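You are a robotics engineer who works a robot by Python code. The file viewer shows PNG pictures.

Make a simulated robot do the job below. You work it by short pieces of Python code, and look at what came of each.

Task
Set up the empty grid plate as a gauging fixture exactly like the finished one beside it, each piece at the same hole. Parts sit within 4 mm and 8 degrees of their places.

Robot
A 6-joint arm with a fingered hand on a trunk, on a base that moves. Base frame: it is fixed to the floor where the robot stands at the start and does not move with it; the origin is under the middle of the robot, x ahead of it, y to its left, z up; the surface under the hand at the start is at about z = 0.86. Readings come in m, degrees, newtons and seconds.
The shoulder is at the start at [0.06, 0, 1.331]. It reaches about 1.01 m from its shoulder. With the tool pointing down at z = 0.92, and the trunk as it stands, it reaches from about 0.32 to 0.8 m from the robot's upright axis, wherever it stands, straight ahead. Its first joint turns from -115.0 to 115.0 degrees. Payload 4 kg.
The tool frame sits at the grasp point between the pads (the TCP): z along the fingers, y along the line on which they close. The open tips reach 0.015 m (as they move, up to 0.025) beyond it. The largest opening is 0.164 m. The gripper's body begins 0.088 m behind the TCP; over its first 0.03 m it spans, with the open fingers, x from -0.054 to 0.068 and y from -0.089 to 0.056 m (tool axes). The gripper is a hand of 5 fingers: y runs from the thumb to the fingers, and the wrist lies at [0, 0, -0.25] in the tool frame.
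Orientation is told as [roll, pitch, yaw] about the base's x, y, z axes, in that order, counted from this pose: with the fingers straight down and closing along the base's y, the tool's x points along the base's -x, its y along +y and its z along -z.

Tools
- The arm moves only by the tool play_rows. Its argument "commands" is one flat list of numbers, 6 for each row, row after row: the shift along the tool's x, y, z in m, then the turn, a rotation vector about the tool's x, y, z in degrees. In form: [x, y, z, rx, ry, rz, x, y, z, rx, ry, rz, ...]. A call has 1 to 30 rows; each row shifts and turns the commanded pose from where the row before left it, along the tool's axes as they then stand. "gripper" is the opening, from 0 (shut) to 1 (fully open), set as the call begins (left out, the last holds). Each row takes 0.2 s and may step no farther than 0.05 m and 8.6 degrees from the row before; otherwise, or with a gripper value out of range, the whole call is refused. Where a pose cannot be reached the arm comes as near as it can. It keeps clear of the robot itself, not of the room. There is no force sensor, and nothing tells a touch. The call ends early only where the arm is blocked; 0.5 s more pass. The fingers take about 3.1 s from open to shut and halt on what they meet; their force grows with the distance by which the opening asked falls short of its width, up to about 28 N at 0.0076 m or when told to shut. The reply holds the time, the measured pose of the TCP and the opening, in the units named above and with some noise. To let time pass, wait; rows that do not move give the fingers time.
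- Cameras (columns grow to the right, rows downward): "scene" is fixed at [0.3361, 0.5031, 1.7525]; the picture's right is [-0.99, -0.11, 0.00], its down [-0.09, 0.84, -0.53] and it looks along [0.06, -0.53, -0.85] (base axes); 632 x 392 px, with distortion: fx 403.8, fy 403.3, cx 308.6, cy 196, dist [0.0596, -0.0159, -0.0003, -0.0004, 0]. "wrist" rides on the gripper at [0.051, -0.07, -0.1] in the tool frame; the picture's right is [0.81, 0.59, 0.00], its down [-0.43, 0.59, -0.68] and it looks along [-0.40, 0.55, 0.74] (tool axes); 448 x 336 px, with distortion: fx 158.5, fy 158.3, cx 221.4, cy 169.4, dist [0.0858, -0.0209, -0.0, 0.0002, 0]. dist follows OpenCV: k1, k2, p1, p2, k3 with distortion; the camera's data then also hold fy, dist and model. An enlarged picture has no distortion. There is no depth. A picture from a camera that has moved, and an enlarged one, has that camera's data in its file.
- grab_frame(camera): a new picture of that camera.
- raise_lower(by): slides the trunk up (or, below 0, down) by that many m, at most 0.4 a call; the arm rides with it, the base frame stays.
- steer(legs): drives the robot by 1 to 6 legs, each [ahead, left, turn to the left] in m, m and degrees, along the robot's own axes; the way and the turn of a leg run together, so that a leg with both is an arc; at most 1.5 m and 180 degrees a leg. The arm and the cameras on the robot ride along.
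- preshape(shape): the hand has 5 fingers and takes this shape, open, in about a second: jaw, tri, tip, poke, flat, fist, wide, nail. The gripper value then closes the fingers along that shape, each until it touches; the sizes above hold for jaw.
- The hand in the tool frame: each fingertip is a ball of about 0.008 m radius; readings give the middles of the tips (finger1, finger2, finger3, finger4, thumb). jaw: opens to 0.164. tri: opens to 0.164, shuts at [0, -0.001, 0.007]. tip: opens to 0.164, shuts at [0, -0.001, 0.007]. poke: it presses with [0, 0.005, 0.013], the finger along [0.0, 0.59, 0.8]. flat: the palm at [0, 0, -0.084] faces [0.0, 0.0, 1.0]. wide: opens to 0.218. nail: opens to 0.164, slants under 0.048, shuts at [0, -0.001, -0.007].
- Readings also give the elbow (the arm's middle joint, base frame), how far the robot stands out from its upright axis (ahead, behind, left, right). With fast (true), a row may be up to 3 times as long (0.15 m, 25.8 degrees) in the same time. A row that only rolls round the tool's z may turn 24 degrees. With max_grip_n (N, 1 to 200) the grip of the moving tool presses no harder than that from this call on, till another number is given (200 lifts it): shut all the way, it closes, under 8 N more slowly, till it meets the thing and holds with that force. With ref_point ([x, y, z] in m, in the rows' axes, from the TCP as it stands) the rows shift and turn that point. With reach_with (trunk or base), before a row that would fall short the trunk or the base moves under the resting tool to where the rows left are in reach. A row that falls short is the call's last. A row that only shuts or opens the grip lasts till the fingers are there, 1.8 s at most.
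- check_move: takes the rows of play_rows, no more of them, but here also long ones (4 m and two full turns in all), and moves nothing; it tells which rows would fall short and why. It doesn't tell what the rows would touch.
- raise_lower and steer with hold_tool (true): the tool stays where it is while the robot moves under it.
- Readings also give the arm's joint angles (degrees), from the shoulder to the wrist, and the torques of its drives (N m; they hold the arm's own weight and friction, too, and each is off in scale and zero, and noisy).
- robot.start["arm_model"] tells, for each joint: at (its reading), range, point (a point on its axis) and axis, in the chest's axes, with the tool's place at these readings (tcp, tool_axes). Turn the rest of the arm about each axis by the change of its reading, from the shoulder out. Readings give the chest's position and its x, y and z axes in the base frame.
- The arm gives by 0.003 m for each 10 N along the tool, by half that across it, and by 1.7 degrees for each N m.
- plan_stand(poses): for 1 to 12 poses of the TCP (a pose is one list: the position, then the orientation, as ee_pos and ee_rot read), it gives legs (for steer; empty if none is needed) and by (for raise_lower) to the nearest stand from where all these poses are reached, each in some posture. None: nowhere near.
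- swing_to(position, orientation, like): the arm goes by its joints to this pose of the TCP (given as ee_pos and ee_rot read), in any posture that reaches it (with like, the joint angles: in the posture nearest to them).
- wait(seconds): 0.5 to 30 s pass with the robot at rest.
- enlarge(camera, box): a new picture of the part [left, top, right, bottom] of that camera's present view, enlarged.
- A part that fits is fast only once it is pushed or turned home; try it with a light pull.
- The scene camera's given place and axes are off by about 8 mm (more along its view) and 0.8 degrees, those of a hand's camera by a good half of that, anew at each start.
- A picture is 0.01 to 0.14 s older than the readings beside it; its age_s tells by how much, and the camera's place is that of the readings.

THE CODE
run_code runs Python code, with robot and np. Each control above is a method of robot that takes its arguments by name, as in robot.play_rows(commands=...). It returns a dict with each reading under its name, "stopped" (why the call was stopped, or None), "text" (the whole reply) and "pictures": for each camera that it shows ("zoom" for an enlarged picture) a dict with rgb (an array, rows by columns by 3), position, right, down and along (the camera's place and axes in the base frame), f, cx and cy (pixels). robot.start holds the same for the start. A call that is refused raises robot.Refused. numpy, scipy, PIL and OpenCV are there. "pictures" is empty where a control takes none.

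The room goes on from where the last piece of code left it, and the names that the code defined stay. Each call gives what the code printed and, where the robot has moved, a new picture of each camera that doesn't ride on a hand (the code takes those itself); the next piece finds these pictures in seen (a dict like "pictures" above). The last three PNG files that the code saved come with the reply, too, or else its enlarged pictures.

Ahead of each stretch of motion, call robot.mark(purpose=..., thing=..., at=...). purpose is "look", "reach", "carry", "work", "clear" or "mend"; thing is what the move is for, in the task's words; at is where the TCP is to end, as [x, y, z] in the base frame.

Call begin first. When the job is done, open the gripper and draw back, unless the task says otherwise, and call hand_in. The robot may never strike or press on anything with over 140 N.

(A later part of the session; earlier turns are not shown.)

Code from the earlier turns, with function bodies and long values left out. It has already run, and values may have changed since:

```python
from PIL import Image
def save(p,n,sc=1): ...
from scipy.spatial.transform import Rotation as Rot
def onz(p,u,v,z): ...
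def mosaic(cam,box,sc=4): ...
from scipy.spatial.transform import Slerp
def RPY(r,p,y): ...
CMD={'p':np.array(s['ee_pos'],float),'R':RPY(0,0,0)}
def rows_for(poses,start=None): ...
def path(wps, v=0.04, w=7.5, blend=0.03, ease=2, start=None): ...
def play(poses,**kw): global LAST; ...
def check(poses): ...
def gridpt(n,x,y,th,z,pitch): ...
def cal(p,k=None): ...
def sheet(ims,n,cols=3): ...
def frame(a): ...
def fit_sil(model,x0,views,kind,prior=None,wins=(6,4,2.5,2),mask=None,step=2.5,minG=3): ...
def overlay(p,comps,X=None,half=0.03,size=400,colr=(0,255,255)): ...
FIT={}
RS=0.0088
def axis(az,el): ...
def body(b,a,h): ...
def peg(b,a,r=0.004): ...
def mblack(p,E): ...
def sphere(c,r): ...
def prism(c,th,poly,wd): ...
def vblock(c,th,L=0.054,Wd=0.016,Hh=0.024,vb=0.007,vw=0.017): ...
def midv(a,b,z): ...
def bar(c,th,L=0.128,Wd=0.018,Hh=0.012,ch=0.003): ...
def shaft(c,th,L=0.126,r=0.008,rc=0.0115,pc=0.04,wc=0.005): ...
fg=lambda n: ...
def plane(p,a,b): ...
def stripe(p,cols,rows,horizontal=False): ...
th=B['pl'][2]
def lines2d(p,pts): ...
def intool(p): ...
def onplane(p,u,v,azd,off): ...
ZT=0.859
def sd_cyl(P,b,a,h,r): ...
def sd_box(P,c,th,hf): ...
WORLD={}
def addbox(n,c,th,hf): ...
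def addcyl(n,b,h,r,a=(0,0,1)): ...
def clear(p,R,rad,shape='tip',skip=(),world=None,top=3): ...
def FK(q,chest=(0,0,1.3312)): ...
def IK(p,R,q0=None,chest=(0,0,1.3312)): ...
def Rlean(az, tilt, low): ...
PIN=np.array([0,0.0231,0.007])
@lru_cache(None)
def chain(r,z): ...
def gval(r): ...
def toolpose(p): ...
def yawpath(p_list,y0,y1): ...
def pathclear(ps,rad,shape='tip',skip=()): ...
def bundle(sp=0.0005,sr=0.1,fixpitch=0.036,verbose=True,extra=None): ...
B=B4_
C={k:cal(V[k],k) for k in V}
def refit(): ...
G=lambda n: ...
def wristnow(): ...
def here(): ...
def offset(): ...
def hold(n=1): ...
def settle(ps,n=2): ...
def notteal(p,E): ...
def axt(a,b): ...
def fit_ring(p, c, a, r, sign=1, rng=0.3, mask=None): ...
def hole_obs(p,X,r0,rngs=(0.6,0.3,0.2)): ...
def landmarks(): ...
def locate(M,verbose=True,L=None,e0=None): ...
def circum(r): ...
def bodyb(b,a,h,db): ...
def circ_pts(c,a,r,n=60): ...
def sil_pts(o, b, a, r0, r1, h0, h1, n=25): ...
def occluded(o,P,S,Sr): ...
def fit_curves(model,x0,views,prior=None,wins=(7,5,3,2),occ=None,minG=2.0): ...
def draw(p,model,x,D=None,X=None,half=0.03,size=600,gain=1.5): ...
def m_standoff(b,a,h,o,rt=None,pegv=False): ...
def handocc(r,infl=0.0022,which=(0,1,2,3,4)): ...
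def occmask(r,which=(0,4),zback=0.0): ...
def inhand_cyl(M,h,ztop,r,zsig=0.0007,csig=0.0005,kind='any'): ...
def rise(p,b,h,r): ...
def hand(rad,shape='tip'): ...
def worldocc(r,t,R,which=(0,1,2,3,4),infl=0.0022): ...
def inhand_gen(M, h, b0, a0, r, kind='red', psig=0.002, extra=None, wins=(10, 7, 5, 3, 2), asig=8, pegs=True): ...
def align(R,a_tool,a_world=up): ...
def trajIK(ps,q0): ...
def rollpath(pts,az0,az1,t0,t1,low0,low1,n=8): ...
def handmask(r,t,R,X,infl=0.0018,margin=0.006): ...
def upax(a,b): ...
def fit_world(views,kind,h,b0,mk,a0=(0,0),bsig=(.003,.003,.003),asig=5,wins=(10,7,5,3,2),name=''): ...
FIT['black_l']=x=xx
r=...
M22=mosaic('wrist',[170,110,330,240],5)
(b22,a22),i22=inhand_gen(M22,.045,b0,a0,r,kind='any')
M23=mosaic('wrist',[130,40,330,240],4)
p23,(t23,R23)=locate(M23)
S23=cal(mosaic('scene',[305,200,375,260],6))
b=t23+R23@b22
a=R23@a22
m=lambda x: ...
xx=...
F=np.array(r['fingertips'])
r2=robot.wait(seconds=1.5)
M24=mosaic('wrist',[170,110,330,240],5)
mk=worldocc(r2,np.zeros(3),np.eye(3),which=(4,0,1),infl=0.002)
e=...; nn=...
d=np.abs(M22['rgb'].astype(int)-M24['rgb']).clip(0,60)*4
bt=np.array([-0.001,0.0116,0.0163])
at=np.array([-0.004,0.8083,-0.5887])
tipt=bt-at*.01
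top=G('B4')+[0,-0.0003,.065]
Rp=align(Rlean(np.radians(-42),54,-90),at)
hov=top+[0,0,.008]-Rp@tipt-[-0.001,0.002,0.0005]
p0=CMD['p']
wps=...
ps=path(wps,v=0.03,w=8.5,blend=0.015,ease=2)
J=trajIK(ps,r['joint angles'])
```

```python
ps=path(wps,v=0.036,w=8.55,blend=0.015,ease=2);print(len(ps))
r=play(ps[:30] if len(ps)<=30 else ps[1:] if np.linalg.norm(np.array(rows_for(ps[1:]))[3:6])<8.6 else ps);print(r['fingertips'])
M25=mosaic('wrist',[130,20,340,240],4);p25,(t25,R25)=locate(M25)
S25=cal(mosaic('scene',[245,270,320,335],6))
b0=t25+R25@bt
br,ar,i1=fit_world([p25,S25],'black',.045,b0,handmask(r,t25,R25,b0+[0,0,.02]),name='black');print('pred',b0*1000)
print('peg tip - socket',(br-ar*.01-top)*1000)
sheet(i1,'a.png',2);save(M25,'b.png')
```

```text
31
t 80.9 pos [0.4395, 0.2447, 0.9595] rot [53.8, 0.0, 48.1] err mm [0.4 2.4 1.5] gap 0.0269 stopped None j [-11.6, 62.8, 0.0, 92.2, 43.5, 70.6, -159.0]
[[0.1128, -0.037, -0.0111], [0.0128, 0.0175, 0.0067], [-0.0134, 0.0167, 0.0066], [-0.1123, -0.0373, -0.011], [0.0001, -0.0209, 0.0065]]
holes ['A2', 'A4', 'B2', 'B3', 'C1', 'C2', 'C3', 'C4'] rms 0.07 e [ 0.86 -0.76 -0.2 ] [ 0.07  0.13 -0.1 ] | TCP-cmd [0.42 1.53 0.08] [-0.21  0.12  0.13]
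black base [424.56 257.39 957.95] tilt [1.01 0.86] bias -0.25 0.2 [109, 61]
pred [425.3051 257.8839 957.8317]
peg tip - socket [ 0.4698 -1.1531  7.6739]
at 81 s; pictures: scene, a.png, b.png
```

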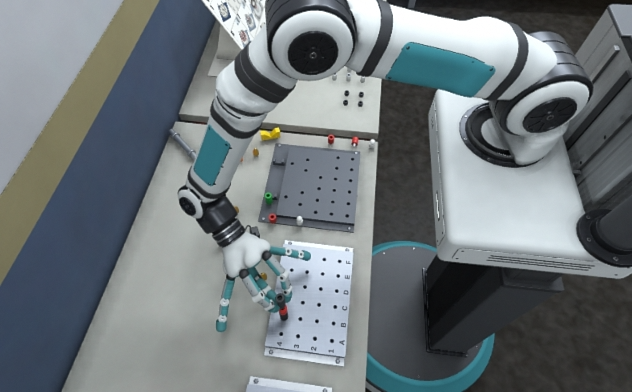

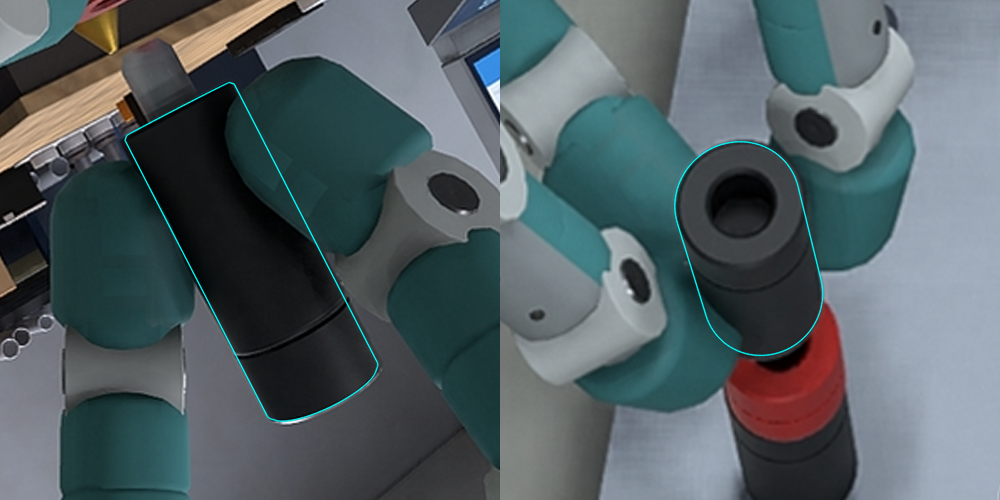

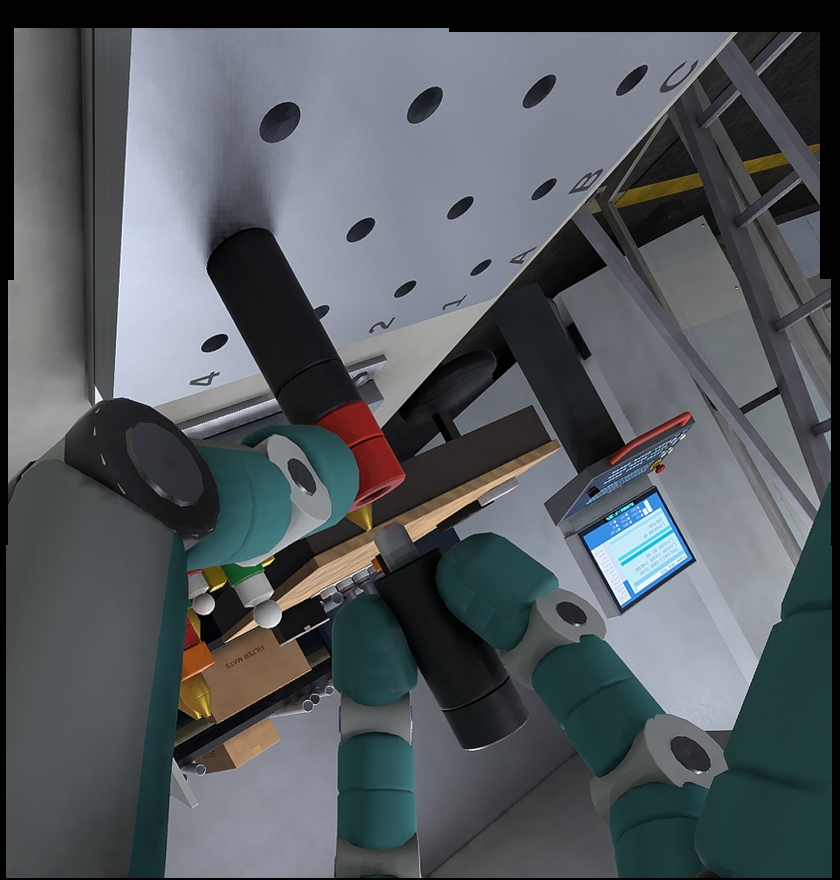

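```python
mkr=handmask(r,t25,R25,top)
bb,ab,i2=fit_world([p25,S25],'red',.02,G('B4')+[0,0,.045],mkr,bsig=(.001,.001,.0002),wins=(5,3,2),name='red top')
sock=bb+ab*.02;d=br-ar*.01-sock;print((sock-top)*1000,d*1000)
sheet(i2,'a.png',2)
if np.hypot(*d[:2])<0.002:
    robot.mark(purpose='work',thing='black standoff',at=[float(v) for v in CMD['p']-[0,0,.018]])
    p0=CMD['p']-[d[0],d[1]-0.0004,0];H_=d[2]+.01
    r=play([(p0-[0,0,z],CMD['R']) for z in(0.002,0.005,0.008,0.011,0.014,H_-.001,H_+.0008,H_+.0008)]);print(r['fingertips'],r['joint torques'])
    M26=mosaic('wrist',[130,20,340,240],4);p26,(t26,R26)=locate(M26)
    S26=cal(mosaic('scene',[245,270,320,335],6))
    b2,a2,i1=fit_world([p26,S26],'black',.045,sock,handmask(r,t26,R26,sock+[0,0,.02]),name='black')
    print('base - socket',(b2-sock)*1000)
    sheet(i1,'b.png',2)
```

```text
red top base [423.44 258.26 920.26] tilt [-0.47  0.47] bias 0.13 0.12 [96, 60]
[-0.6345  0.037  -0.0222] [ 1.1043 -1.1901  7.6961]
t 83.0 pos [0.4362, 0.2447, 0.9395] rot [53.7, -0.1, 48.0] err mm [-1.8  0.8  0. ] gap 0.0264 stopped None j [-11.7, 65.2, 0.0, 90.9, 43.9, 69.7, -159.8]
[[0.1128, -0.037, -0.0111], [0.0128, 0.0175, 0.0067], [-0.0134, 0.0167, 0.0066], [-0.1123, -0.0373, -0.011], [0.0001, -0.0209, 0.0065]] [-0.43, -22.71, 0.23, -5.19, 0.22, 0.89, -0.01]
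holes ['A4', 'B2', 'B3', 'C1', 'C2', 'C3', 'C4'] rms 0.06 e [ 0.87 -0.71 -0.37] [ 0.11  0.11 -0.11] | TCP-cmd [-0.72  0.51  0.49] [-0.2   0.1   0.02]
black base [422.12 258.76 940.14] tilt [ 0.9  -1.01] bias -0.26 0.16 [111, 65]
base - socket [-1.164   0.3332 -0.1106]
at 83 s; pictures: scene, a.png, b.png
```

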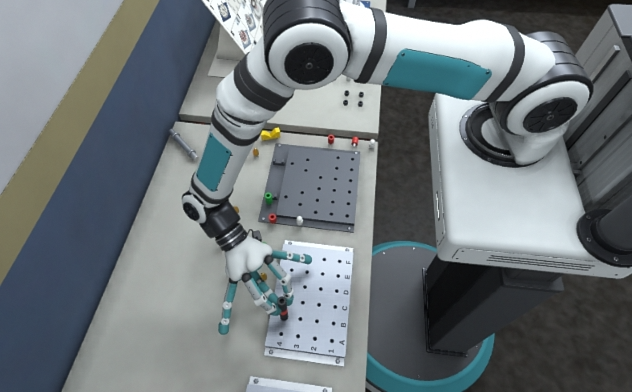

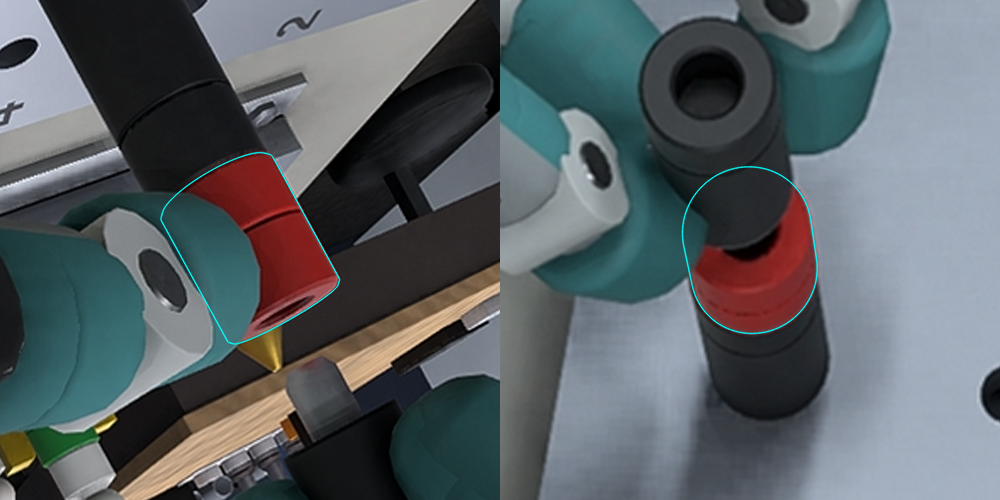

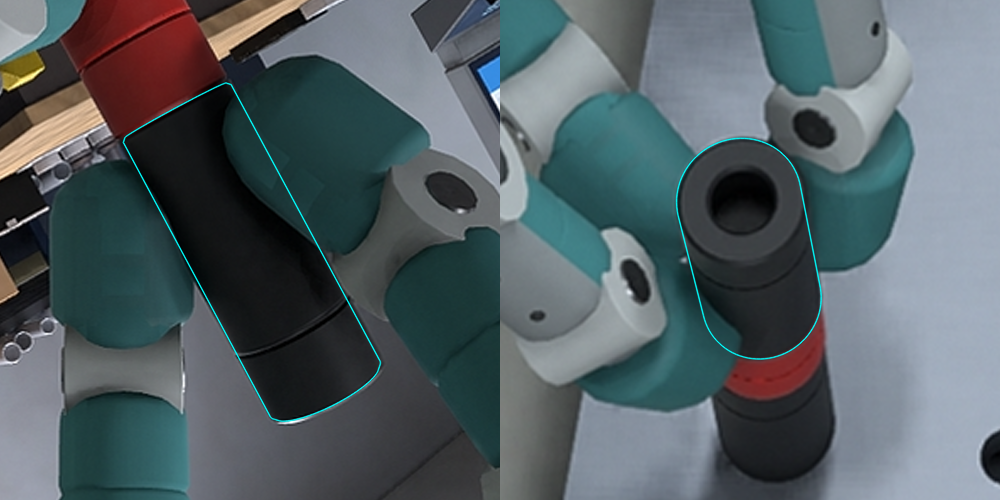

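```python
def yawscan(p,rad,shape='tip',skip=(),yaws=range(-240,121,15),R1=None):
    out=[]
    for y in yaws:
        c=min(clear(p,RPY(0,0,y),q,shape,skip,top=1)[0] for q in np.atleast_1d(rad));j1=-np.degrees(np.arctan2(p[1],p[0]-.06))
        if abs(-j1-y-90)<165: out.append(f'{y}:{c[0]:.0f}{c[1]}')
    print(' '.join(out))
robot.mark(purpose='clear',thing='black standoff',at=[float(v) for v in CMD['p']+[0.03,-0.03,.05]])
r=play([(CMD['p']+[0.0007,0,0],CMD['R'])]*3,gripper=gval(0.035));print(r['fingertips'])
addcyl('B4',G('B4'),.11,RS)
S27=cal(mosaic('scene',[245,270,320,335],6));M27=mosaic('wrist',[130,20,340,240],4);p27,(t27,R27)=locate(M27)
b2,a2,i1=fit_world([p27,S27],'black',.045,sock,handmask(r,t27,R27,sock+[0,0,.02]),name='black');sheet(i1,'a.png',2)
yawscan(G('E4')+[0,0,.04],[.015,.024])
Rg=RPY(0,0,15);gp=b2+a2*.033+[0,0,.007]-Rg@np.array([0,.0013,0])-[0,0.0015,0]
lean=-CMD['R'][:,2]*[1,1,0];lean/=np.linalg.norm(lean)
p0=CMD['p']
mid=Slerp([0,1],Rot.from_matrix([CMD['R'],Rg]))
wps=[(p0+lean*.018+[0,0,.035],CMD['R']),(p0+lean*.022+[0,0,.07],mid([.3]).as_matrix()[0]),(gp+[0,0,.045],Rg),(gp,Rg)]
ps=settle(path(wps,v=0.02,w=8.3,blend=0.01),1)
print(len(ps));check(ps);print([clear(p,R,.035,'tiplight',top=1)[0][0] for p,R in ps]);print([clear(p,R,.026,'tiplight',top=1)[0][0] for p,R in ps])
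```

```text
t 84.7 pos [0.4368, 0.2475, 0.94] rot [53.6, -0.1, 48.0] err mm [-1.9  3.6  0.5] gap 0.0537 stopped None j [-11.8, 65.2, 0.0, 90.9, 43.9, 69.6, -159.7]
[[0.1128, -0.037, -0.0111], [0.014, 0.0324, 0.0067], [-0.0139, 0.0316, 0.0052], [-0.1123, -0.0373, -0.011], [-0.0003, -0.0345, 0.006]]
holes ['B2', 'B3', 'C2', 'C3', 'C4'] rms 0.04 e [ 0.9  -0.37  0.3 ] [ 0.11  0.09 -0.01] | TCP-cmd [-1.5   1.48  0.34] [-0.31  0.09  0.07]
black base [421.17 257.62 940.32] tilt [ 2.69 -0.83] bias -0.2 0.56 [73, 31]
-225:3green2 -210:17green2 -195:22brass3 -180:17brass4 -165:21brass4 -150:20B4 -135:22B4 -120:1B4 -105:-11B4 -90:16B4 -75:14white2 -60:24white2 -45:25plate -30:13green2 -15:3green2 0:10green2 15:24brass3 30:19brass4 45:18brass4 60:20white2 75:15white2 90:12B4
15
every row is in reach
fingertips at the last pose, as now bent (base frame): [[0.322, 0.19, 0.992], [0.401, 0.28, 0.975], [0.428, 0.287, 0.975], [0.54, 0.249, 0.992], [0.431, 0.222, 0.975]]
[2.3, 3.7, 9.4, 17.8, 27.1, 29.5, 28.6, 28.3, 29.0, 30.6, 26.0, 14.9, 13.6, 13.6, 13.6]
[-1.8, 1.3, 7.3, 14.0, 23.3, 25.7, 24.9, 24.9, 25.2, 26.2, 21.1, 6.7, 4.6, 4.6, 4.6]
at 85 s; pictures: scene, a.png
```

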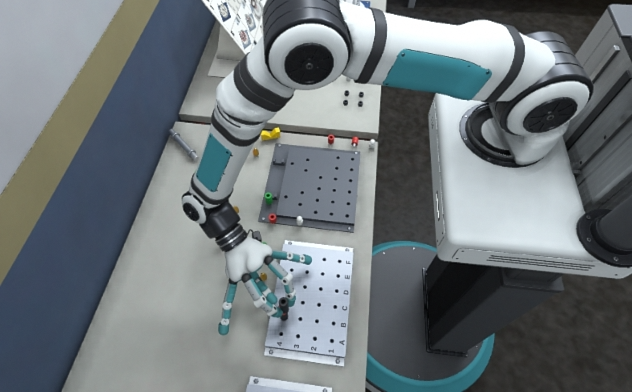

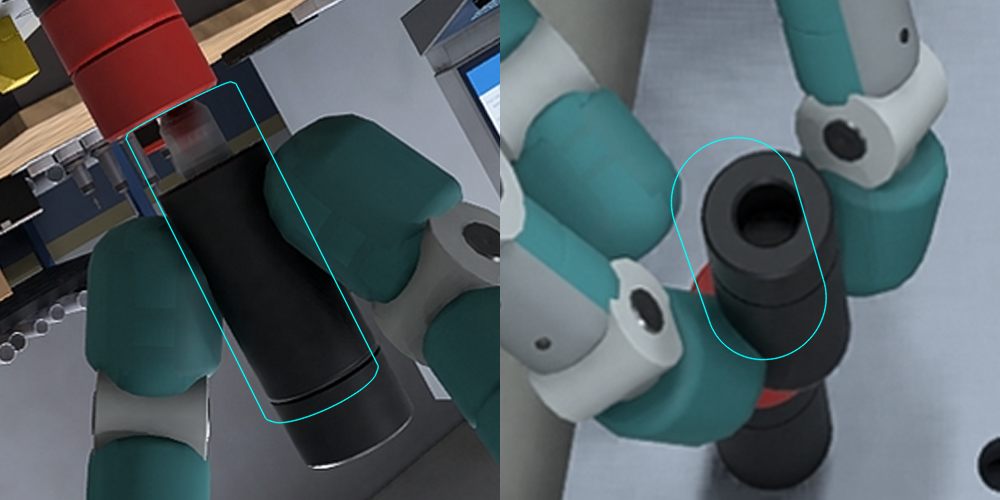

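```python
print(r['text'])
b0=sock+CMD['R'][:,1]*0.013
b2,a2,i1=fit_world([p27,S27],'black',.045,b0,handmask(r,t27,R27,b0+[0,0,.02]),name='black',bsig=(.01,.01,.01),wins=(16,12,8,5,3,2))
bb,ab,i2=fit_world([p27,S27],'red',.02,G('B4')+[0,0,.045],handmask(r,t27,R27,sock),bsig=(.003,.003,.001),wins=(8,5,3,2),name='red top')
print('peg tip - red top',(b2-a2*.01-bb-ab*.02)*1000,'red base - nominal',(bb-G('B4')-[0,0,.045])*1000)
print('in tool',R27.T@(b2-t27)*1000,R27.T@a2)
sheet(i1+i2,'a.png',2)
Z=mosaic('wrist',[180,110,300,230],6);g=(np.clip(Z['rgb']/255.*1.8,0,1)**0.7*255).astype(np.uint8);Image.fromarray(g).resize((1300,1300),Image.BICUBIC).save('b.png')
```

```text
clock: 84.7
ee_pos: [0.4368, 0.2475, 0.94]
ee_rot: [53.6, -0.1, 48.0]
finger_gap: 0.0537
shape: tip
fingertips: [[0.1128, -0.037, -0.0111], [0.014, 0.0324, 0.0067], [-0.0139, 0.0316, 0.0052], [-0.1123, -0.0373, -0.011], [-0.0003, -0.0345, 0.006]]
joint angles: [-11.8, 65.2, 0.0, 90.9, 43.9, 69.6, -159.7]
joint torques: [-1.2, -23.94, 0.55, -5.21, 0.37, 1.13, 0.05]
elbow: [0.3906, 0.0703, 1.4451]
joints allow a turn about the tool's z of: [330.0, -10.0]
trunk travel left (down, up): [-0.859, 0.131]
robot x, y, heading: [0.0019, -0.0019, -0.2]
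stands out: [0.654, 0.308, 0.321, 0.308]
chest position: [0.0018, 0.0018, 1.3319]
chest axes: [[1.0, 0.0, -0.0019], [0.0, 1.0, -0.0014], [0.0019, 0.0014, 1.0]]
black base [416.23 264.58 950.38] tilt [ 3.11 -2.92] bias -0.24 0.32 [135, 60]
red top base [423.43 258.54 920.07] tilt [-0.68  0.88] bias 0.06 0.21 [154, 17]
peg tip - red top [-7.5094  6.239   0.3415] red base - nominal [-0.4825 -0.1479 -0.2096]
in tool [-0.2883 25.3195 16.7448] [ 0.0027  0.7608 -0.6489]
at 85 s; pictures: a.png, b.png
```

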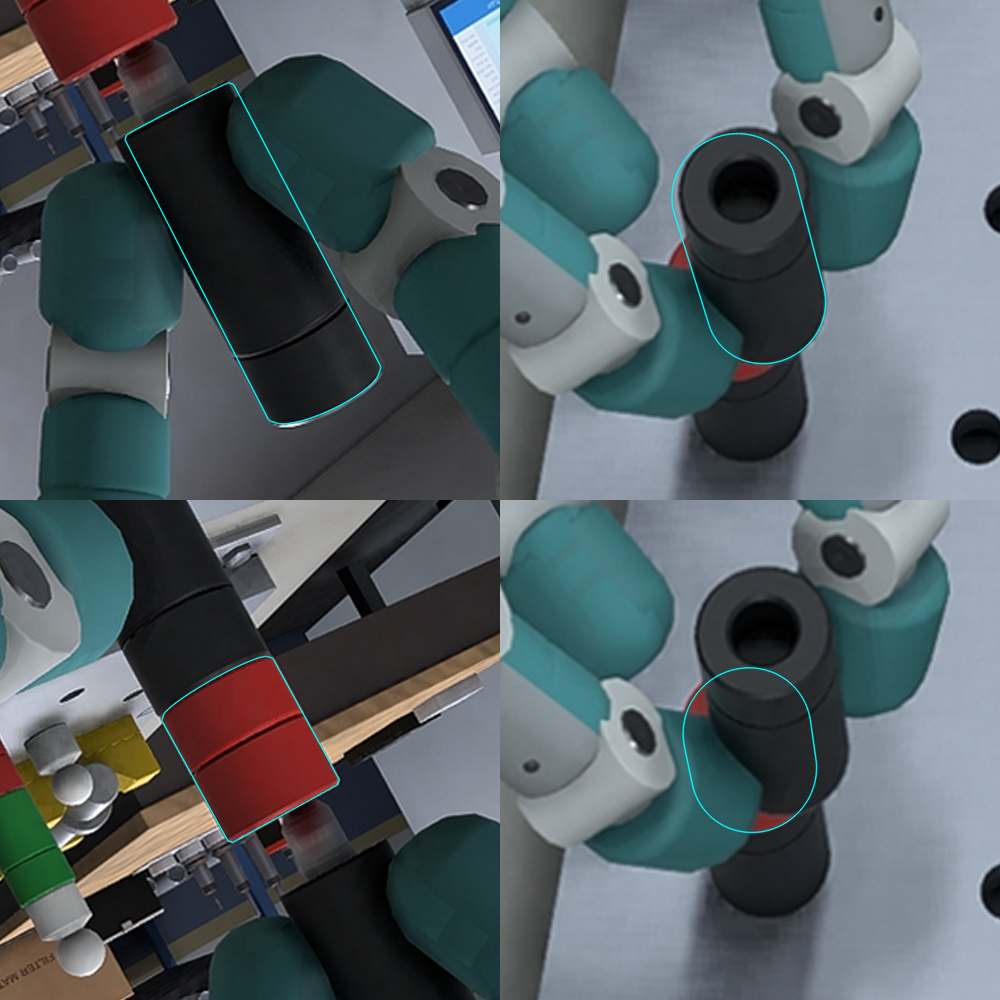

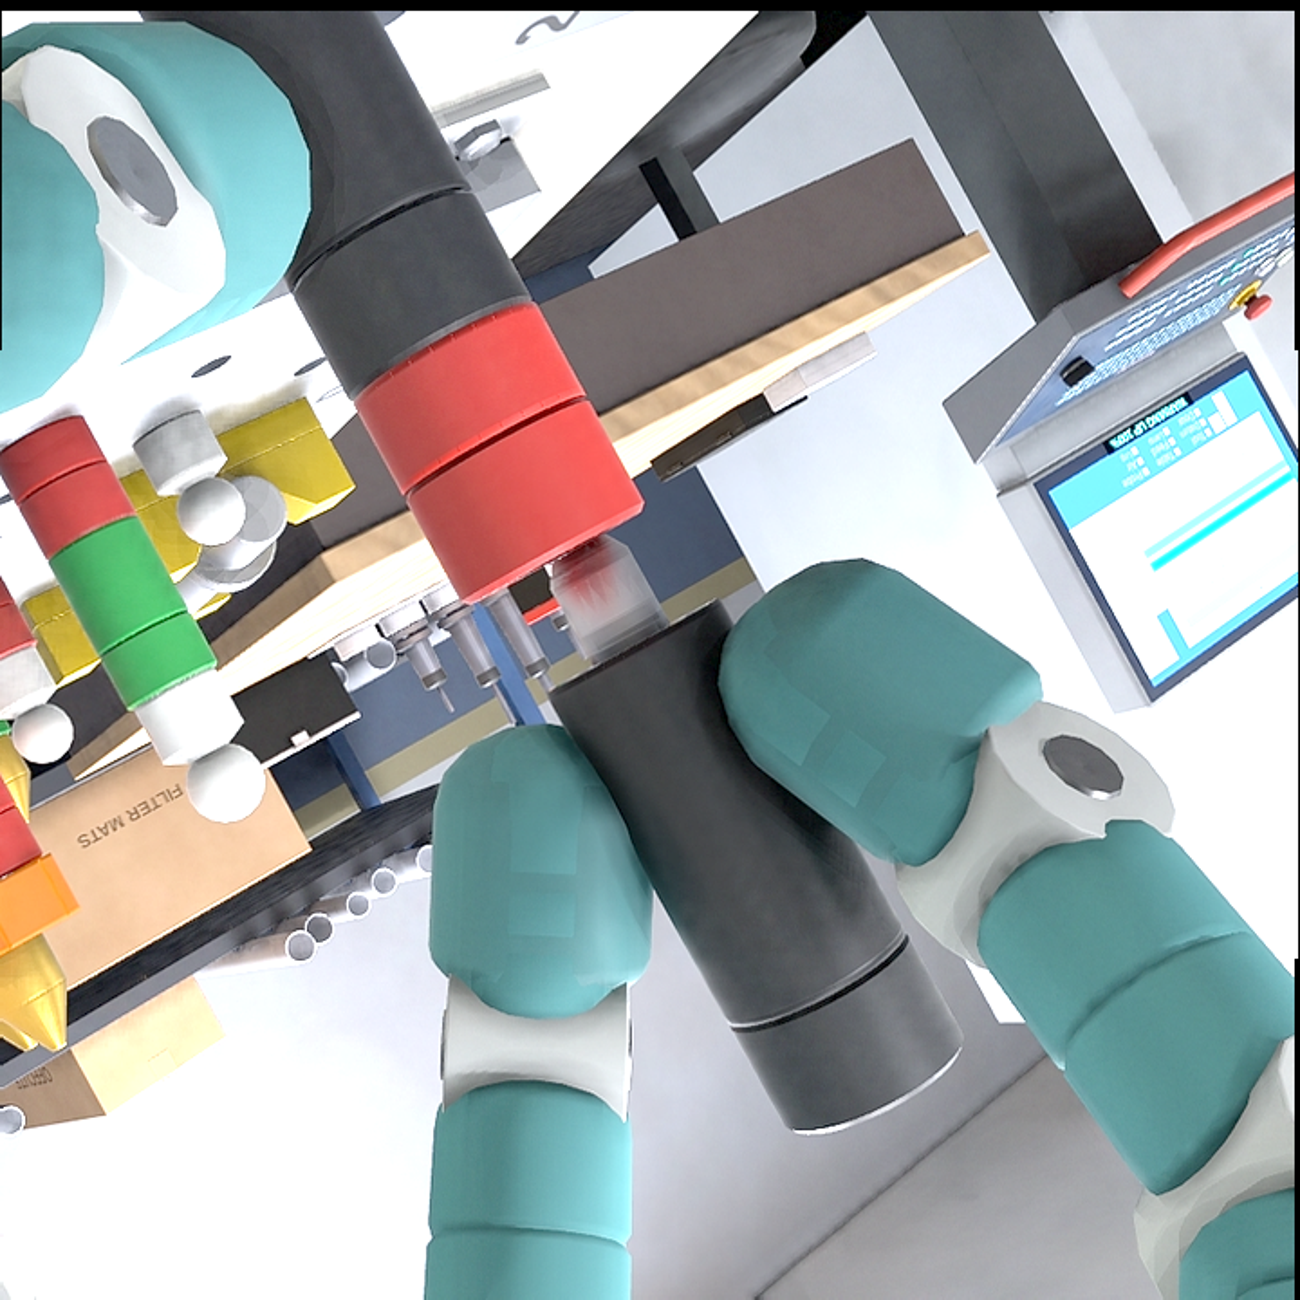

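```python
addcyl('B4',G('B4'),.065,RS)
robot.mark(purpose='mend',thing='black standoff',at=[float(v) for v in CMD['p']+[0,0,.018]])
p0=CMD['p'].copy()
r=play([(p0+[0,0,z],CMD['R']) for z in(.014,.018,.018,.018,.018,.018)],gripper=gval(0.019),max_grip_n=7);print(r['fingertips'])
M28=mosaic('wrist',[130,20,340,240],4);p28,(t28,R28)=locate(M28)
S28=cal(mosaic('scene',[245,270,320,335],6))
F=np.array(r['fingertips']);b0=t28+R28@((F[1]+F[2])/2+[0,-.006,.0095])
br,ar,i1=fit_world([p28,S28],'black',.045,b0,handmask(r,t28,R28,b0+[0,0,.02]),name='black',bsig=(.01,.01,.01),wins=(16,12,8,5,3,2));print('pred',b0*1000)
print('peg tip - socket',(br-ar*.01-sock)*1000,'in tool',R28.T@(br-t28)*1000)
sheet(i1,'a.png',2)
```

```text
t 86.7 pos [0.4372, 0.2455, 0.9587] rot [54.0, -0.3, 48.0] err mm [-1.5  1.6  1.2] gap 0.0246 stopped None j [-11.6, 62.9, 0.0, 92.4, 44.0, 70.4, -159.5]
[[0.1128, -0.037, -0.0111], [0.0101, 0.0146, 0.006], [-0.0133, 0.0189, 0.0059], [-0.1114, -0.0359, -0.0094], [-0.0001, -0.0185, 0.0057]]
holes ['A2', 'A4', 'B1', 'B2', 'B3', 'C1', 'C2', 'C3', 'C4'] rms 0.08 e [ 2.01 -1.68  0.27] [ 0.09  0.12 -0.12] | TCP-cmd [-0.99  1.2  -0.04] [ 0.13  0.03 -0.03]
black base [422.46 260.15 956.18] tilt [ 0.65 -0.05] bias -0.97 0.17 [19, 21]
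pred [424.8138 258.8414 957.0929]
peg tip - socket [-0.9315  1.7321  5.9204] in tool [-0.9932 11.5514 18.1119]
at 87 s; pictures: scene, a.png
```

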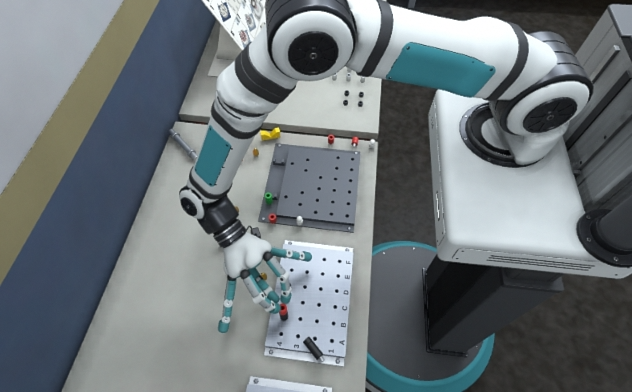

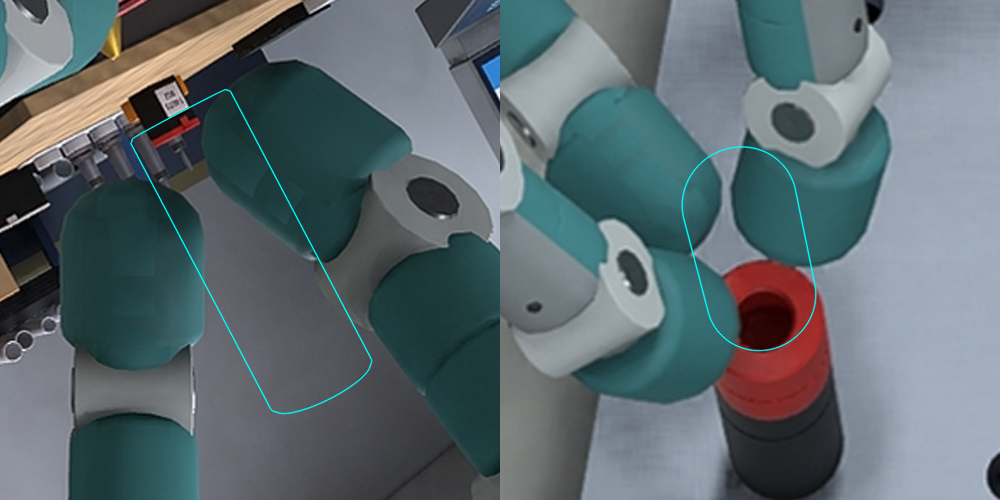

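```python
Sa=cal(mosaic('scene',[255,290,360,392],6))
r=robot.wait(seconds=1.0);print(r['fingertips'],r['finger_gap'])
Sb=cal(mosaic('scene',[255,290,360,392],6))
sheet([Sa,Sb],'a.png',2)
```

```text
[[0.1122, -0.0362, -0.0107], [0.0112, 0.0151, 0.0058], [-0.0104, 0.0151, 0.0061], [-0.1114, -0.0359, -0.0094], [0.0005, -0.0189, 0.0055]] 0.0228
at 88 s; pictures: scene, a.png
```

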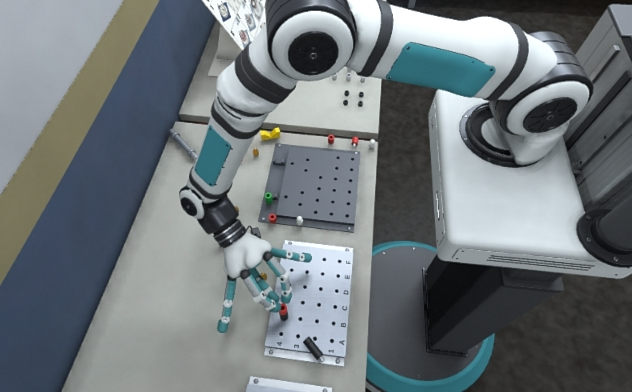

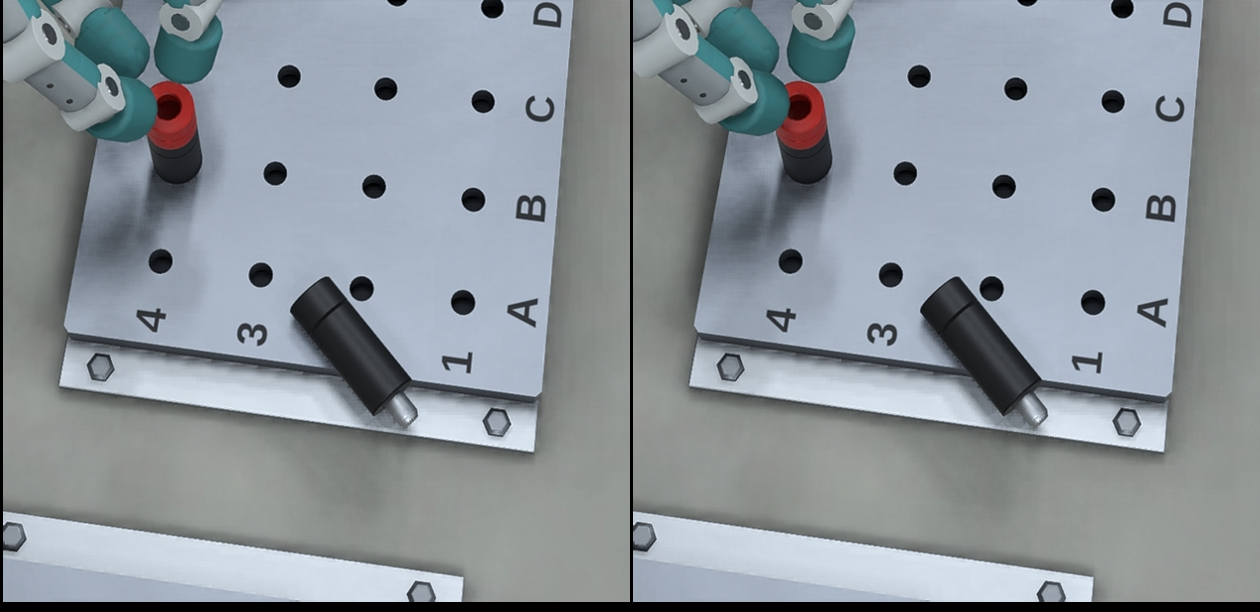

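```python
ZP=B['pl'][3]
b=onz(Sb,393,397,ZP+RS);t_=onz(Sb,309,296,ZP+RS);az0=np.arctan2(*(t_-b)[[1,0]])
m=lambda x:[body([x[0],x[1],ZP+RS],axis(x[2],0),.045)]
xx,e,nn=fit_sil(m,[b[0],b[1],az0],[Sb],'black',wins=(8,5,3,2));print(xx[:2]*1000,np.degrees(xx[2]),e,nn)
x=FIT['black_l']=np.array([xx[0],xx[1],ZP+RS,xx[2],0])
sheet([overlay(Sb,m(xx)+[peg(x[:3],axis(x[3],0))],size=600,half=.045)],'a.png',1)
addcyl('black_l',x[:3],.045,RS,axis(x[3],0))
for t_ in(35,40,45):
    for d in(.016,.022,.030,.036):
        pp=x[:3]+axis(x[3],x[4])*d+[0,0,.002]
        R=Rlean(x[3],t_,90);p=pp-R@PIN;print(t_,d,IK(p,R)[:2],clear(p,R,0.0325,'tip',skip=['black_l'],top=3))
```

```text
[338.1741 332.9491] -43.42260069309985 0.3569447768537941 [139]
35 0.016 (array([-31.3,  56.6,   0. , 109.7,  58.4,  40.6,  20.5]), 37.3) [(-46.9, 'finished', 'f1'), (0.8, 'plate', 'f3'), (10.0, 'B4', 'palm')]
35 0.022 (array([-30.6,  56.7,   0. , 109.5,  57.6,  40.8,  20.7]), 37.5) [(-42.9, 'finished', 'f1'), (0.8, 'plate', 'f3'), (8.4, 'B4', 'palm')]
35 0.03 (array([-29.6,  56.8,   0. , 109. ,  56.5,  41.2,  20.8]), 38.0) [(-37.5, 'finished', 'f1'), (0.8, 'plate', 'f2'), (7.9, 'B4', 'palm')]
35 0.036 (array([-28.9,  56.9,   0. , 108.7,  55.7,  41.5,  21. ]), 38.3) [(-33.5, 'finished', 'f1'), (0.8, 'plate', 'f2'), (7.9, 'B4', 'palm')]
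40 0.016 (array([-29. ,  58.7,   0. , 107.7,  58.9,  45.7,  18.3]), 35.3) [(-44.1, 'finished', 'f1'), (0.6, 'plate', 'f3'), (1.2, 'B4', 'palm')]
40 0.022 (array([-28.3,  58.8,   0. , 107.3,  58.1,  46. ,  18.4]), 35.0) [(-40.0, 'finished', 'f1'), (0.6, 'plate', 'f3'), (0.7, 'B4', 'palm')]
40 0.03 (array([-27.3,  59. ,   0. , 106.9,  57.1,  46.4,  18.6]), 34.6) [(-34.7, 'finished', 'f1'), (0.6, 'plate', 'f3'), (0.7, 'B4', 'palm')]
40 0.036 (array([-26.6,  59.1,   0. , 106.5,  56.3,  46.6,  18.8]), 34.4) [(-30.6, 'finished', 'f1'), (0.6, 'plate', 'f2'), (0.7, 'B4', 'palm')]
45 0.016 (array([-26.9,  61.1,   0. , 105.3,  59.1,  50.9,  16.5]), 30.1) [(-41.0, 'finished', 'f1'), (-7.0, 'B4', 'palm'), (0.4, 'plate', 'f3')]
45 0.022 (array([-26.2,  61.2,   0. , 104.9,  58.3,  51.2,  16.7]), 29.8) [(-37.0, 'finished', 'f1'), (-7.0, 'B4', 'palm'), (0.4, 'plate', 'f3')]
45 0.03 (array([-25.2,  61.4,   0. , 104.4,  57.3,  51.6,  17. ]), 29.4) [(-31.6, 'finished', 'f1'), (-6.9, 'B4', 'palm'), (0.4, 'plate', 'f3')]
45 0.036 (array([-24.5,  61.5,   0. , 104. ,  56.5,  51.9,  17.2]), 29.1) [(-27.6, 'finished', 'f1'), (-5.7, 'B4', 'palm'), (0.4, 'plate', 'f2')]
at 88 s; pictures: a.png
```

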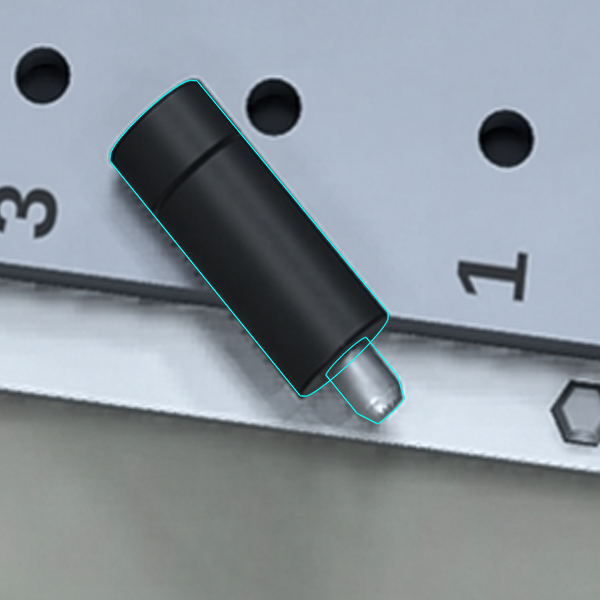

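```python
fg=lambda n:gridpt(n,*B['fp'],ZP,B['pl'][4])
del WORLD['finished']
addbox('fplate',(fg('A1')+fg('F4'))/2+[-.003,.003,-.008],th,[.08,.115,.008]);addbox('fflange',(fg('A1')+fg('F4'))/2+[-.003,.003,-.013],th,[.08,.134,.003])
for n,h in dict(F1=.055,F3=.076,E2=.026,E4=.077,B4=.077,C3=.046,A3=.055).items(): addcyl('fin'+n,fg(n),h,RS)
addbox('finbar',(fg('B4')+fg('E4'))/2+[0,0,.084],th,[.009,.064,.018]);addbox('finV',(fg('A1')+fg('D2'))/2+[0,0,.017],th,[.027,.066,.017])
sb=onz(C['M2'],317,820,ZT);print(sb);addbox('sign',[sb[0],sb[1]+.075,ZT+.07],th,[.008,.085,.07])
Rg=Rlean(x[3],35,90);pp=x[:3]+axis(x[3],0)*0.021+[0,0,.002];pg=pp-Rg@PIN
print(clear(pg,Rg,0.0325,'tip',skip=['black_l'],top=5),clear(pg-[0,0,.002],Rg,[0,.022,.022,0,.014],'tip',skip=['black_l'],top=5))
hov=pg+[0,0,.02]-[-0.0005,0.0015,0.0005]
p0=CMD['p'];p1=p0+[0.01,-0.01,.06]
wps=[(p1,CMD['R'])]+rollpath([p1,(0.42,0.26,1.07),(0.37,0.31,1.05),hov+[-0.01,0.01,.06]],-42,np.degrees(x[3]),54,35,270,90)+[(hov,Rg)]
ps=path(wps,v=0.035,w=8.55,blend=0.015,ease=1)
print(len(ps));check(ps+[(pg,Rg)]);print([clear(p,R,.0325,'tiplight',top=1)[0][:2] for p,R in ps]);J=trajIK(ps,r['joint angles']);print(J[:,-1].min())
```

```text
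[0.4855 0.4644 0.859 ]
[(-7.5, 'finF3', 'f1'), (0.8, 'plate', 'f3'), (8.5, 'B4', 'palm'), (10.8, 'pflange', 'f2'), (16.9, 'table', 'f2')] [(-7.5, 'finF3', 'f1'), (3.7, 'plate', 'f3'), (6.6, 'B4', 'palm'), (13.7, 'pflange', 'f2'), (19.8, 'table', 'f2')]
26
every row is in reach
fingertips at the last pose, as now bent (base frame): [[0.401, 0.428, 0.934], [0.355, 0.332, 0.892], [0.34, 0.316, 0.892], [0.247, 0.265, 0.934], [0.327, 0.343, 0.911]]
[(21.5, 'B4'), (44.2, 'B4'), (55.7, 'B4'), (60.9, 'B4'), (67.9, 'B4'), (76.3, 'B4'), (81.0, 'B4'), (74.2, 'B4'), (65.5, 'B4'), (58.6, 'B4'), (52.1, 'B4'), (48.2, 'B4'), (49.3, 'B4'), (55.1, 'B4'), (65.3, 'B4'), (77.5, 'B4'), (74.4, 'B4'), (67.3, 'B4'), (62.1, 'B4'), (58.9, 'B4'), (57.8, 'B4'), (59.3, 'B4'), (61.2, 'finF3'), (37.7, 'finF3'), (8.0, 'finF3'), (-6.4, 'finF3')]
7.2
at 88 s; pictures: scene
```

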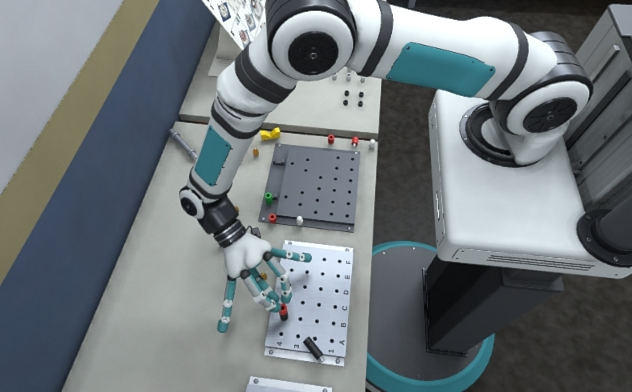

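```python
for t_ in(33,36):
  for dy in(0,4,7,10):
    out=[]
    for d in(.011,.015,.019,.023):
        pp=x[:3]+axis(x[3],0)*d+[0,0,.001]
        R=Rlean(x[3]+np.radians(dy),t_,90);p=pp-R@PIN;c=clear(p,R,0.0325,'tip',skip=['black_l','plate','pflange','table'],top=2);out.append((d,c[0][:2],c[1][:2]))
    print(t_,dy,out)
```

```text
33 0 [(0.011, (-2.5, 'finF3'), (15.0, 'B4')), (0.015, (-4.2, 'finF3'), (13.1, 'B4')), (0.019, (-5.9, 'finF3'), (11.5, 'B4')), (0.023, (-7.6, 'finF3'), (10.4, 'B4'))]
33 4 [(0.011, (2.7, 'finF3'), (13.3, 'finF1')), (0.015, (0.6, 'finF3'), (12.9, 'B4')), (0.019, (-0.8, 'finF3'), (11.3, 'B4')), (0.023, (-2.3, 'finF3'), (10.2, 'B4'))]
33 7 [(0.011, (6.8, 'finF3'), (8.2, 'finF1')), (0.015, (4.9, 'finF3'), (11.7, 'finF1')), (0.019, (2.8, 'finF3'), (11.6, 'B4')), (0.023, (1.4, 'finF3'), (10.5, 'B4'))]
33 10 [(0.011, (3.1, 'finF1'), (11.2, 'finF3')), (0.015, (6.6, 'finF1'), (8.9, 'finF3')), (0.019, (7.1, 'finF3'), (10.2, 'finF1')), (0.023, (5.2, 'finF3'), (11.0, 'B4'))]
36 0 [(0.011, (-3.9, 'finF3'), (9.3, 'B4')), (0.015, (-5.5, 'finF3'), (7.6, 'B4')), (0.019, (-7.1, 'finF3'), (6.4, 'B4')), (0.023, (-8.7, 'finF3'), (5.7, 'B4'))]
36 4 [(0.011, (0.7, 'finF3'), (9.2, 'B4')), (0.015, (-0.8, 'finF3'), (7.4, 'B4')), (0.019, (-2.1, 'finF3'), (6.2, 'B4')), (0.023, (-3.5, 'finF3'), (5.6, 'B4'))]
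36 7 [(0.011, (4.9, 'finF3'), (9.6, 'B4')), (0.015, (2.8, 'finF3'), (7.8, 'B4')), (0.019, (1.2, 'finF3'), (6.5, 'B4')), (0.023, (0.0, 'finF3'), (5.7, 'B4'))]
36 10 [(0.011, (4.6, 'finF1'), (8.8, 'finF3')), (0.015, (6.9, 'finF3'), (8.1, 'finF1')), (0.019, (5.1, 'finF3'), (7.2, 'B4')), (0.023, (3.4, 'finF3'), (6.2, 'B4'))]
at 88 s; pictures: none, as the robot has not moved
```

```python
DY=9
Rg=Rlean(x[3]+np.radians(DY),34,90);pp=x[:3]+axis(x[3],0)*0.0145+[0,0,.002];pg=pp-Rg@PIN
print(clear(pg,Rg,0.033,'tip',top=6))
hov=pg+[0,0,.022]-[-0.0005,0.0015,0.0005]
p0=CMD['p'];p1=p0+[0.01,-0.01,.05]
wps=[(p1,CMD['R'])]+rollpath([p1,(0.42,0.26,1.06),(0.37,0.31,1.05),hov+[0,0,.07]],-42,np.degrees(x[3])+DY,54,34,270,90)+[(hov,Rg)]
ps=settle(path(wps,v=0.028,w=8.55,blend=0.012,ease=2),1)
print(len(ps));check(ps+[(pg,Rg)]);cl=[clear(p,R,.033,'tiplight',top=1)[0][:2] for p,R in ps];print(cl[:3],cl[-6:],min(cl))
if len(ps)<=30 and min(cl)[0]>5:
    robot.mark(purpose='mend',thing='fallen black standoff',at=[float(v) for v in pg])
    r=play(ps,gripper=gval(0.033));print(r['fingertips'])
    M29=mosaic('wrist',[100,0,448,240],4);p29,(t29,R29)=locate(M29);save(M29,'a.png')
```

```text
[(0.6, 'plate', 'f3'), (1.6, 'black_l', 'f3'), (7.2, 'finF3', 'f1'), (8.3, 'finF1', 'f1'), (10.6, 'pflange', 'f2'), (13.0, 'B4', 'palm')]
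28
every row is in reach
fingertips at the last pose, as now bent (base frame): [[0.378, 0.438, 0.934], [0.348, 0.336, 0.892], [0.336, 0.318, 0.892], [0.251, 0.254, 0.934], [0.319, 0.343, 0.911]]
[(20.1, 'B4'), (27.7, 'B4'), (44.7, 'B4')] [(64.2, 'B4'), (50.3, 'finF3'), (30.1, 'finF3'), (19.0, 'black_l'), (11.5, 'black_l'), (11.5, 'black_l')] (11.5, 'black_l')
t 93.6 pos [0.3333, 0.3316, 0.9287] rot [-33.9, 0.0, -124.2] err mm [-3.3  1.5  2.4] gap 0.052 stopped None j [-32.9, 53.2, 0.0, 109.7, 48.7, 43.1, 23.4]
[[0.1122, -0.0362, -0.0107], [0.0204, 0.0273, 0.0059], [-0.0201, 0.0261, 0.0062], [-0.113, -0.0379, -0.0109], [-0.0004, -0.0325, 0.0054]]
holes ['A1', 'A2', 'A3', 'B1', 'B3', 'C1'] rms 0.05 e [ 0.81 -0.48  0.06] [-0.19  0.05  0.01] | TCP-cmd [-1.84  2.91  1.93] [-0.11 -0.15  0.22]
at 94 s; pictures: scene, a.png
```

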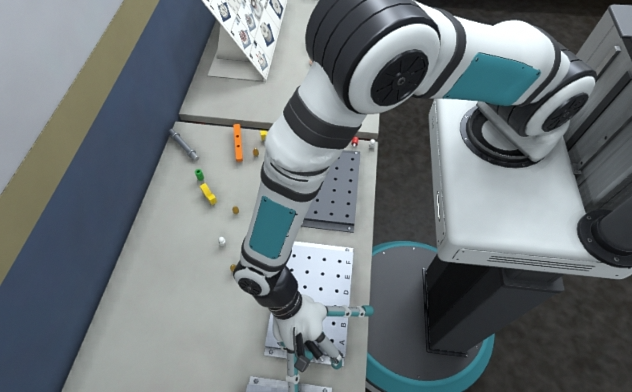

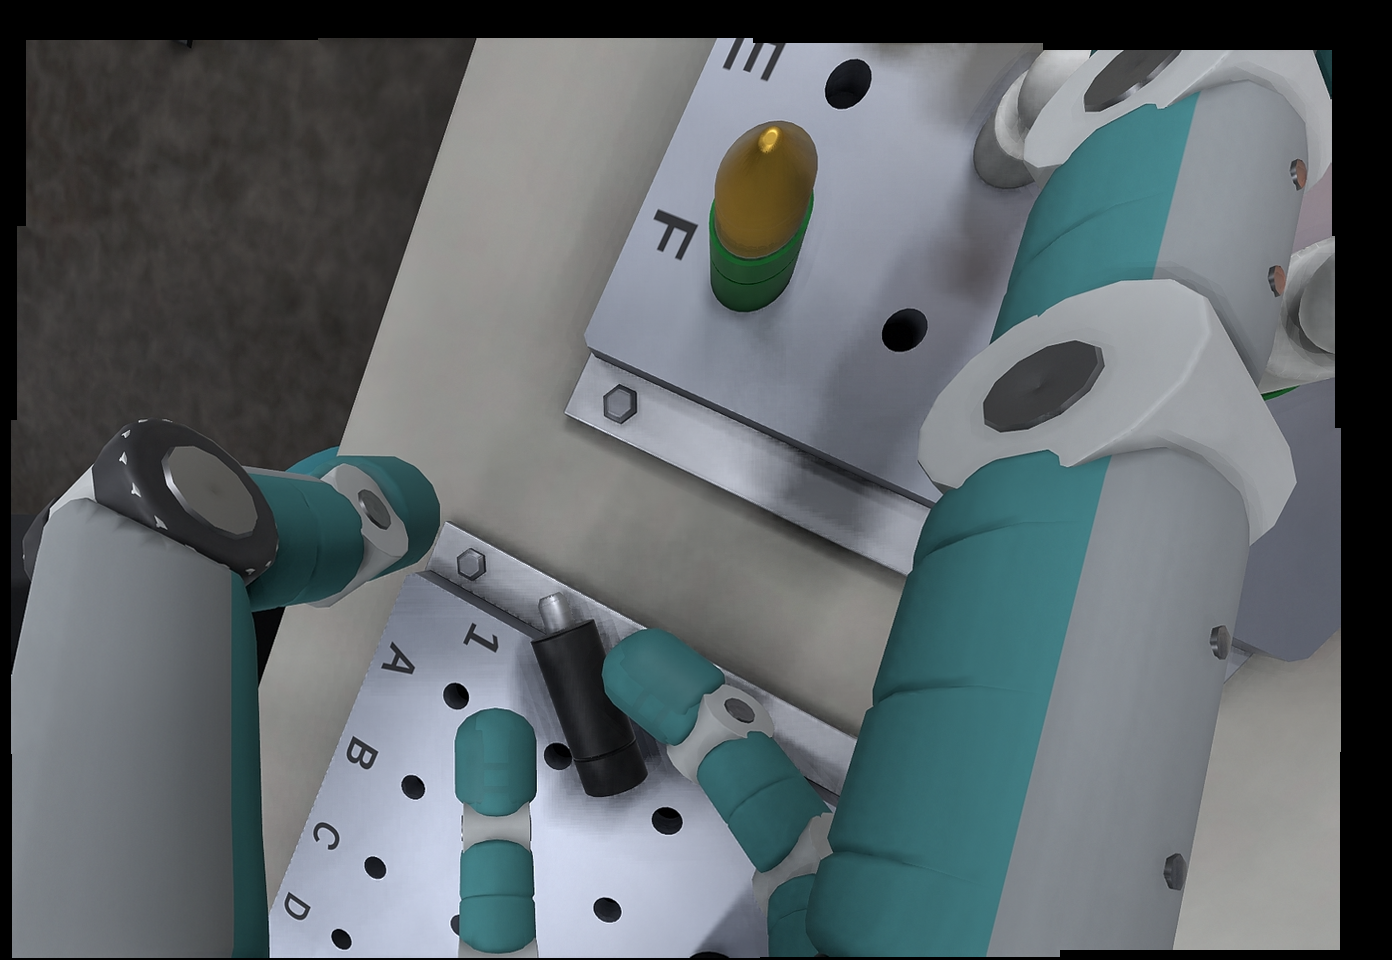

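```python
for n in('F2','E1'):
    o=hole_obs(p29,fg(n),0.00432);print(n,None if o is None else (onz(p29,*o[0],ZP)-fg(n))*1000)
mk=handmask(r,t29,R29,x[:3])
m=lambda x:[body([x[0],x[1],ZP+RS],axis(x[2],0),.045)]
xx,e,nn=fit_sil(m,[x[0],x[1],x[3]],[p29,Sb],'black',wins=(6,4,2),mask=lambda p,E:mk(p,E) if p is p29 else np.ones(len(E),bool));print(xx[:2]*1000,np.degrees(xx[2]),e,nn)
x[:2]=xx[:2];x[3]=xx[2]
pp=x[:3]+axis(x[3],0)*0.0145+[0,0,.0018];pg=pp-Rg@PIN
off=t29-CMD['p'];off=off+[0.0003,-0.0003,-0.0006]
r=play(settle([(CMD['p']*[0,0,1]+(pg-off)*[1,1,0]-[0,0,.002],Rg)],0)+[((pg-off)+[0,0,z],Rg) for z in(.016,.011,.006,.002,0,0)]);print(r['joint torques'])
M30=mosaic('wrist',[130,40,310,240],4);p30,(t30,R30)=locate(M30);print('to want',(t30-pg)*1000,'lateral',(t30-pg)@Rg[:,0]*1000)
Image.fromarray(overlay(p30,m(xx),size=900,half=0.055)).save('a.png')
```

```text
F2 [-0.0871 -0.0686  0.    ]
E1 [-0.1271 -0.0546  0.    ]
[338.3409 333.0443] -43.92672292124328 0.2185121782259074 [146, 140]
t 95.3 pos [0.3361, 0.3299, 0.9043] rot [-33.9, 0.0, -124.2] err mm [-1.7  0.9  1. ] gap 0.052 stopped None j [-32.7, 56.7, 0.0, 107.8, 50.0, 42.1, 21.4]
[-0.72, -21.46, 0.69, -4.51, 0.2, 0.7, 0.04]
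holes ['A1', 'A3', 'B1', 'C1'] rms 0.05 e [1.38 0.08 1.53] [-0.2  -0.08 -0.  ] | TCP-cmd [-2.31  2.57  1.37] [-0.11 -0.09  0.21]
to want [-0.7762 -0.0337  0.0391] lateral -0.4665730850988556
at 95 s; pictures: scene, a.png
```

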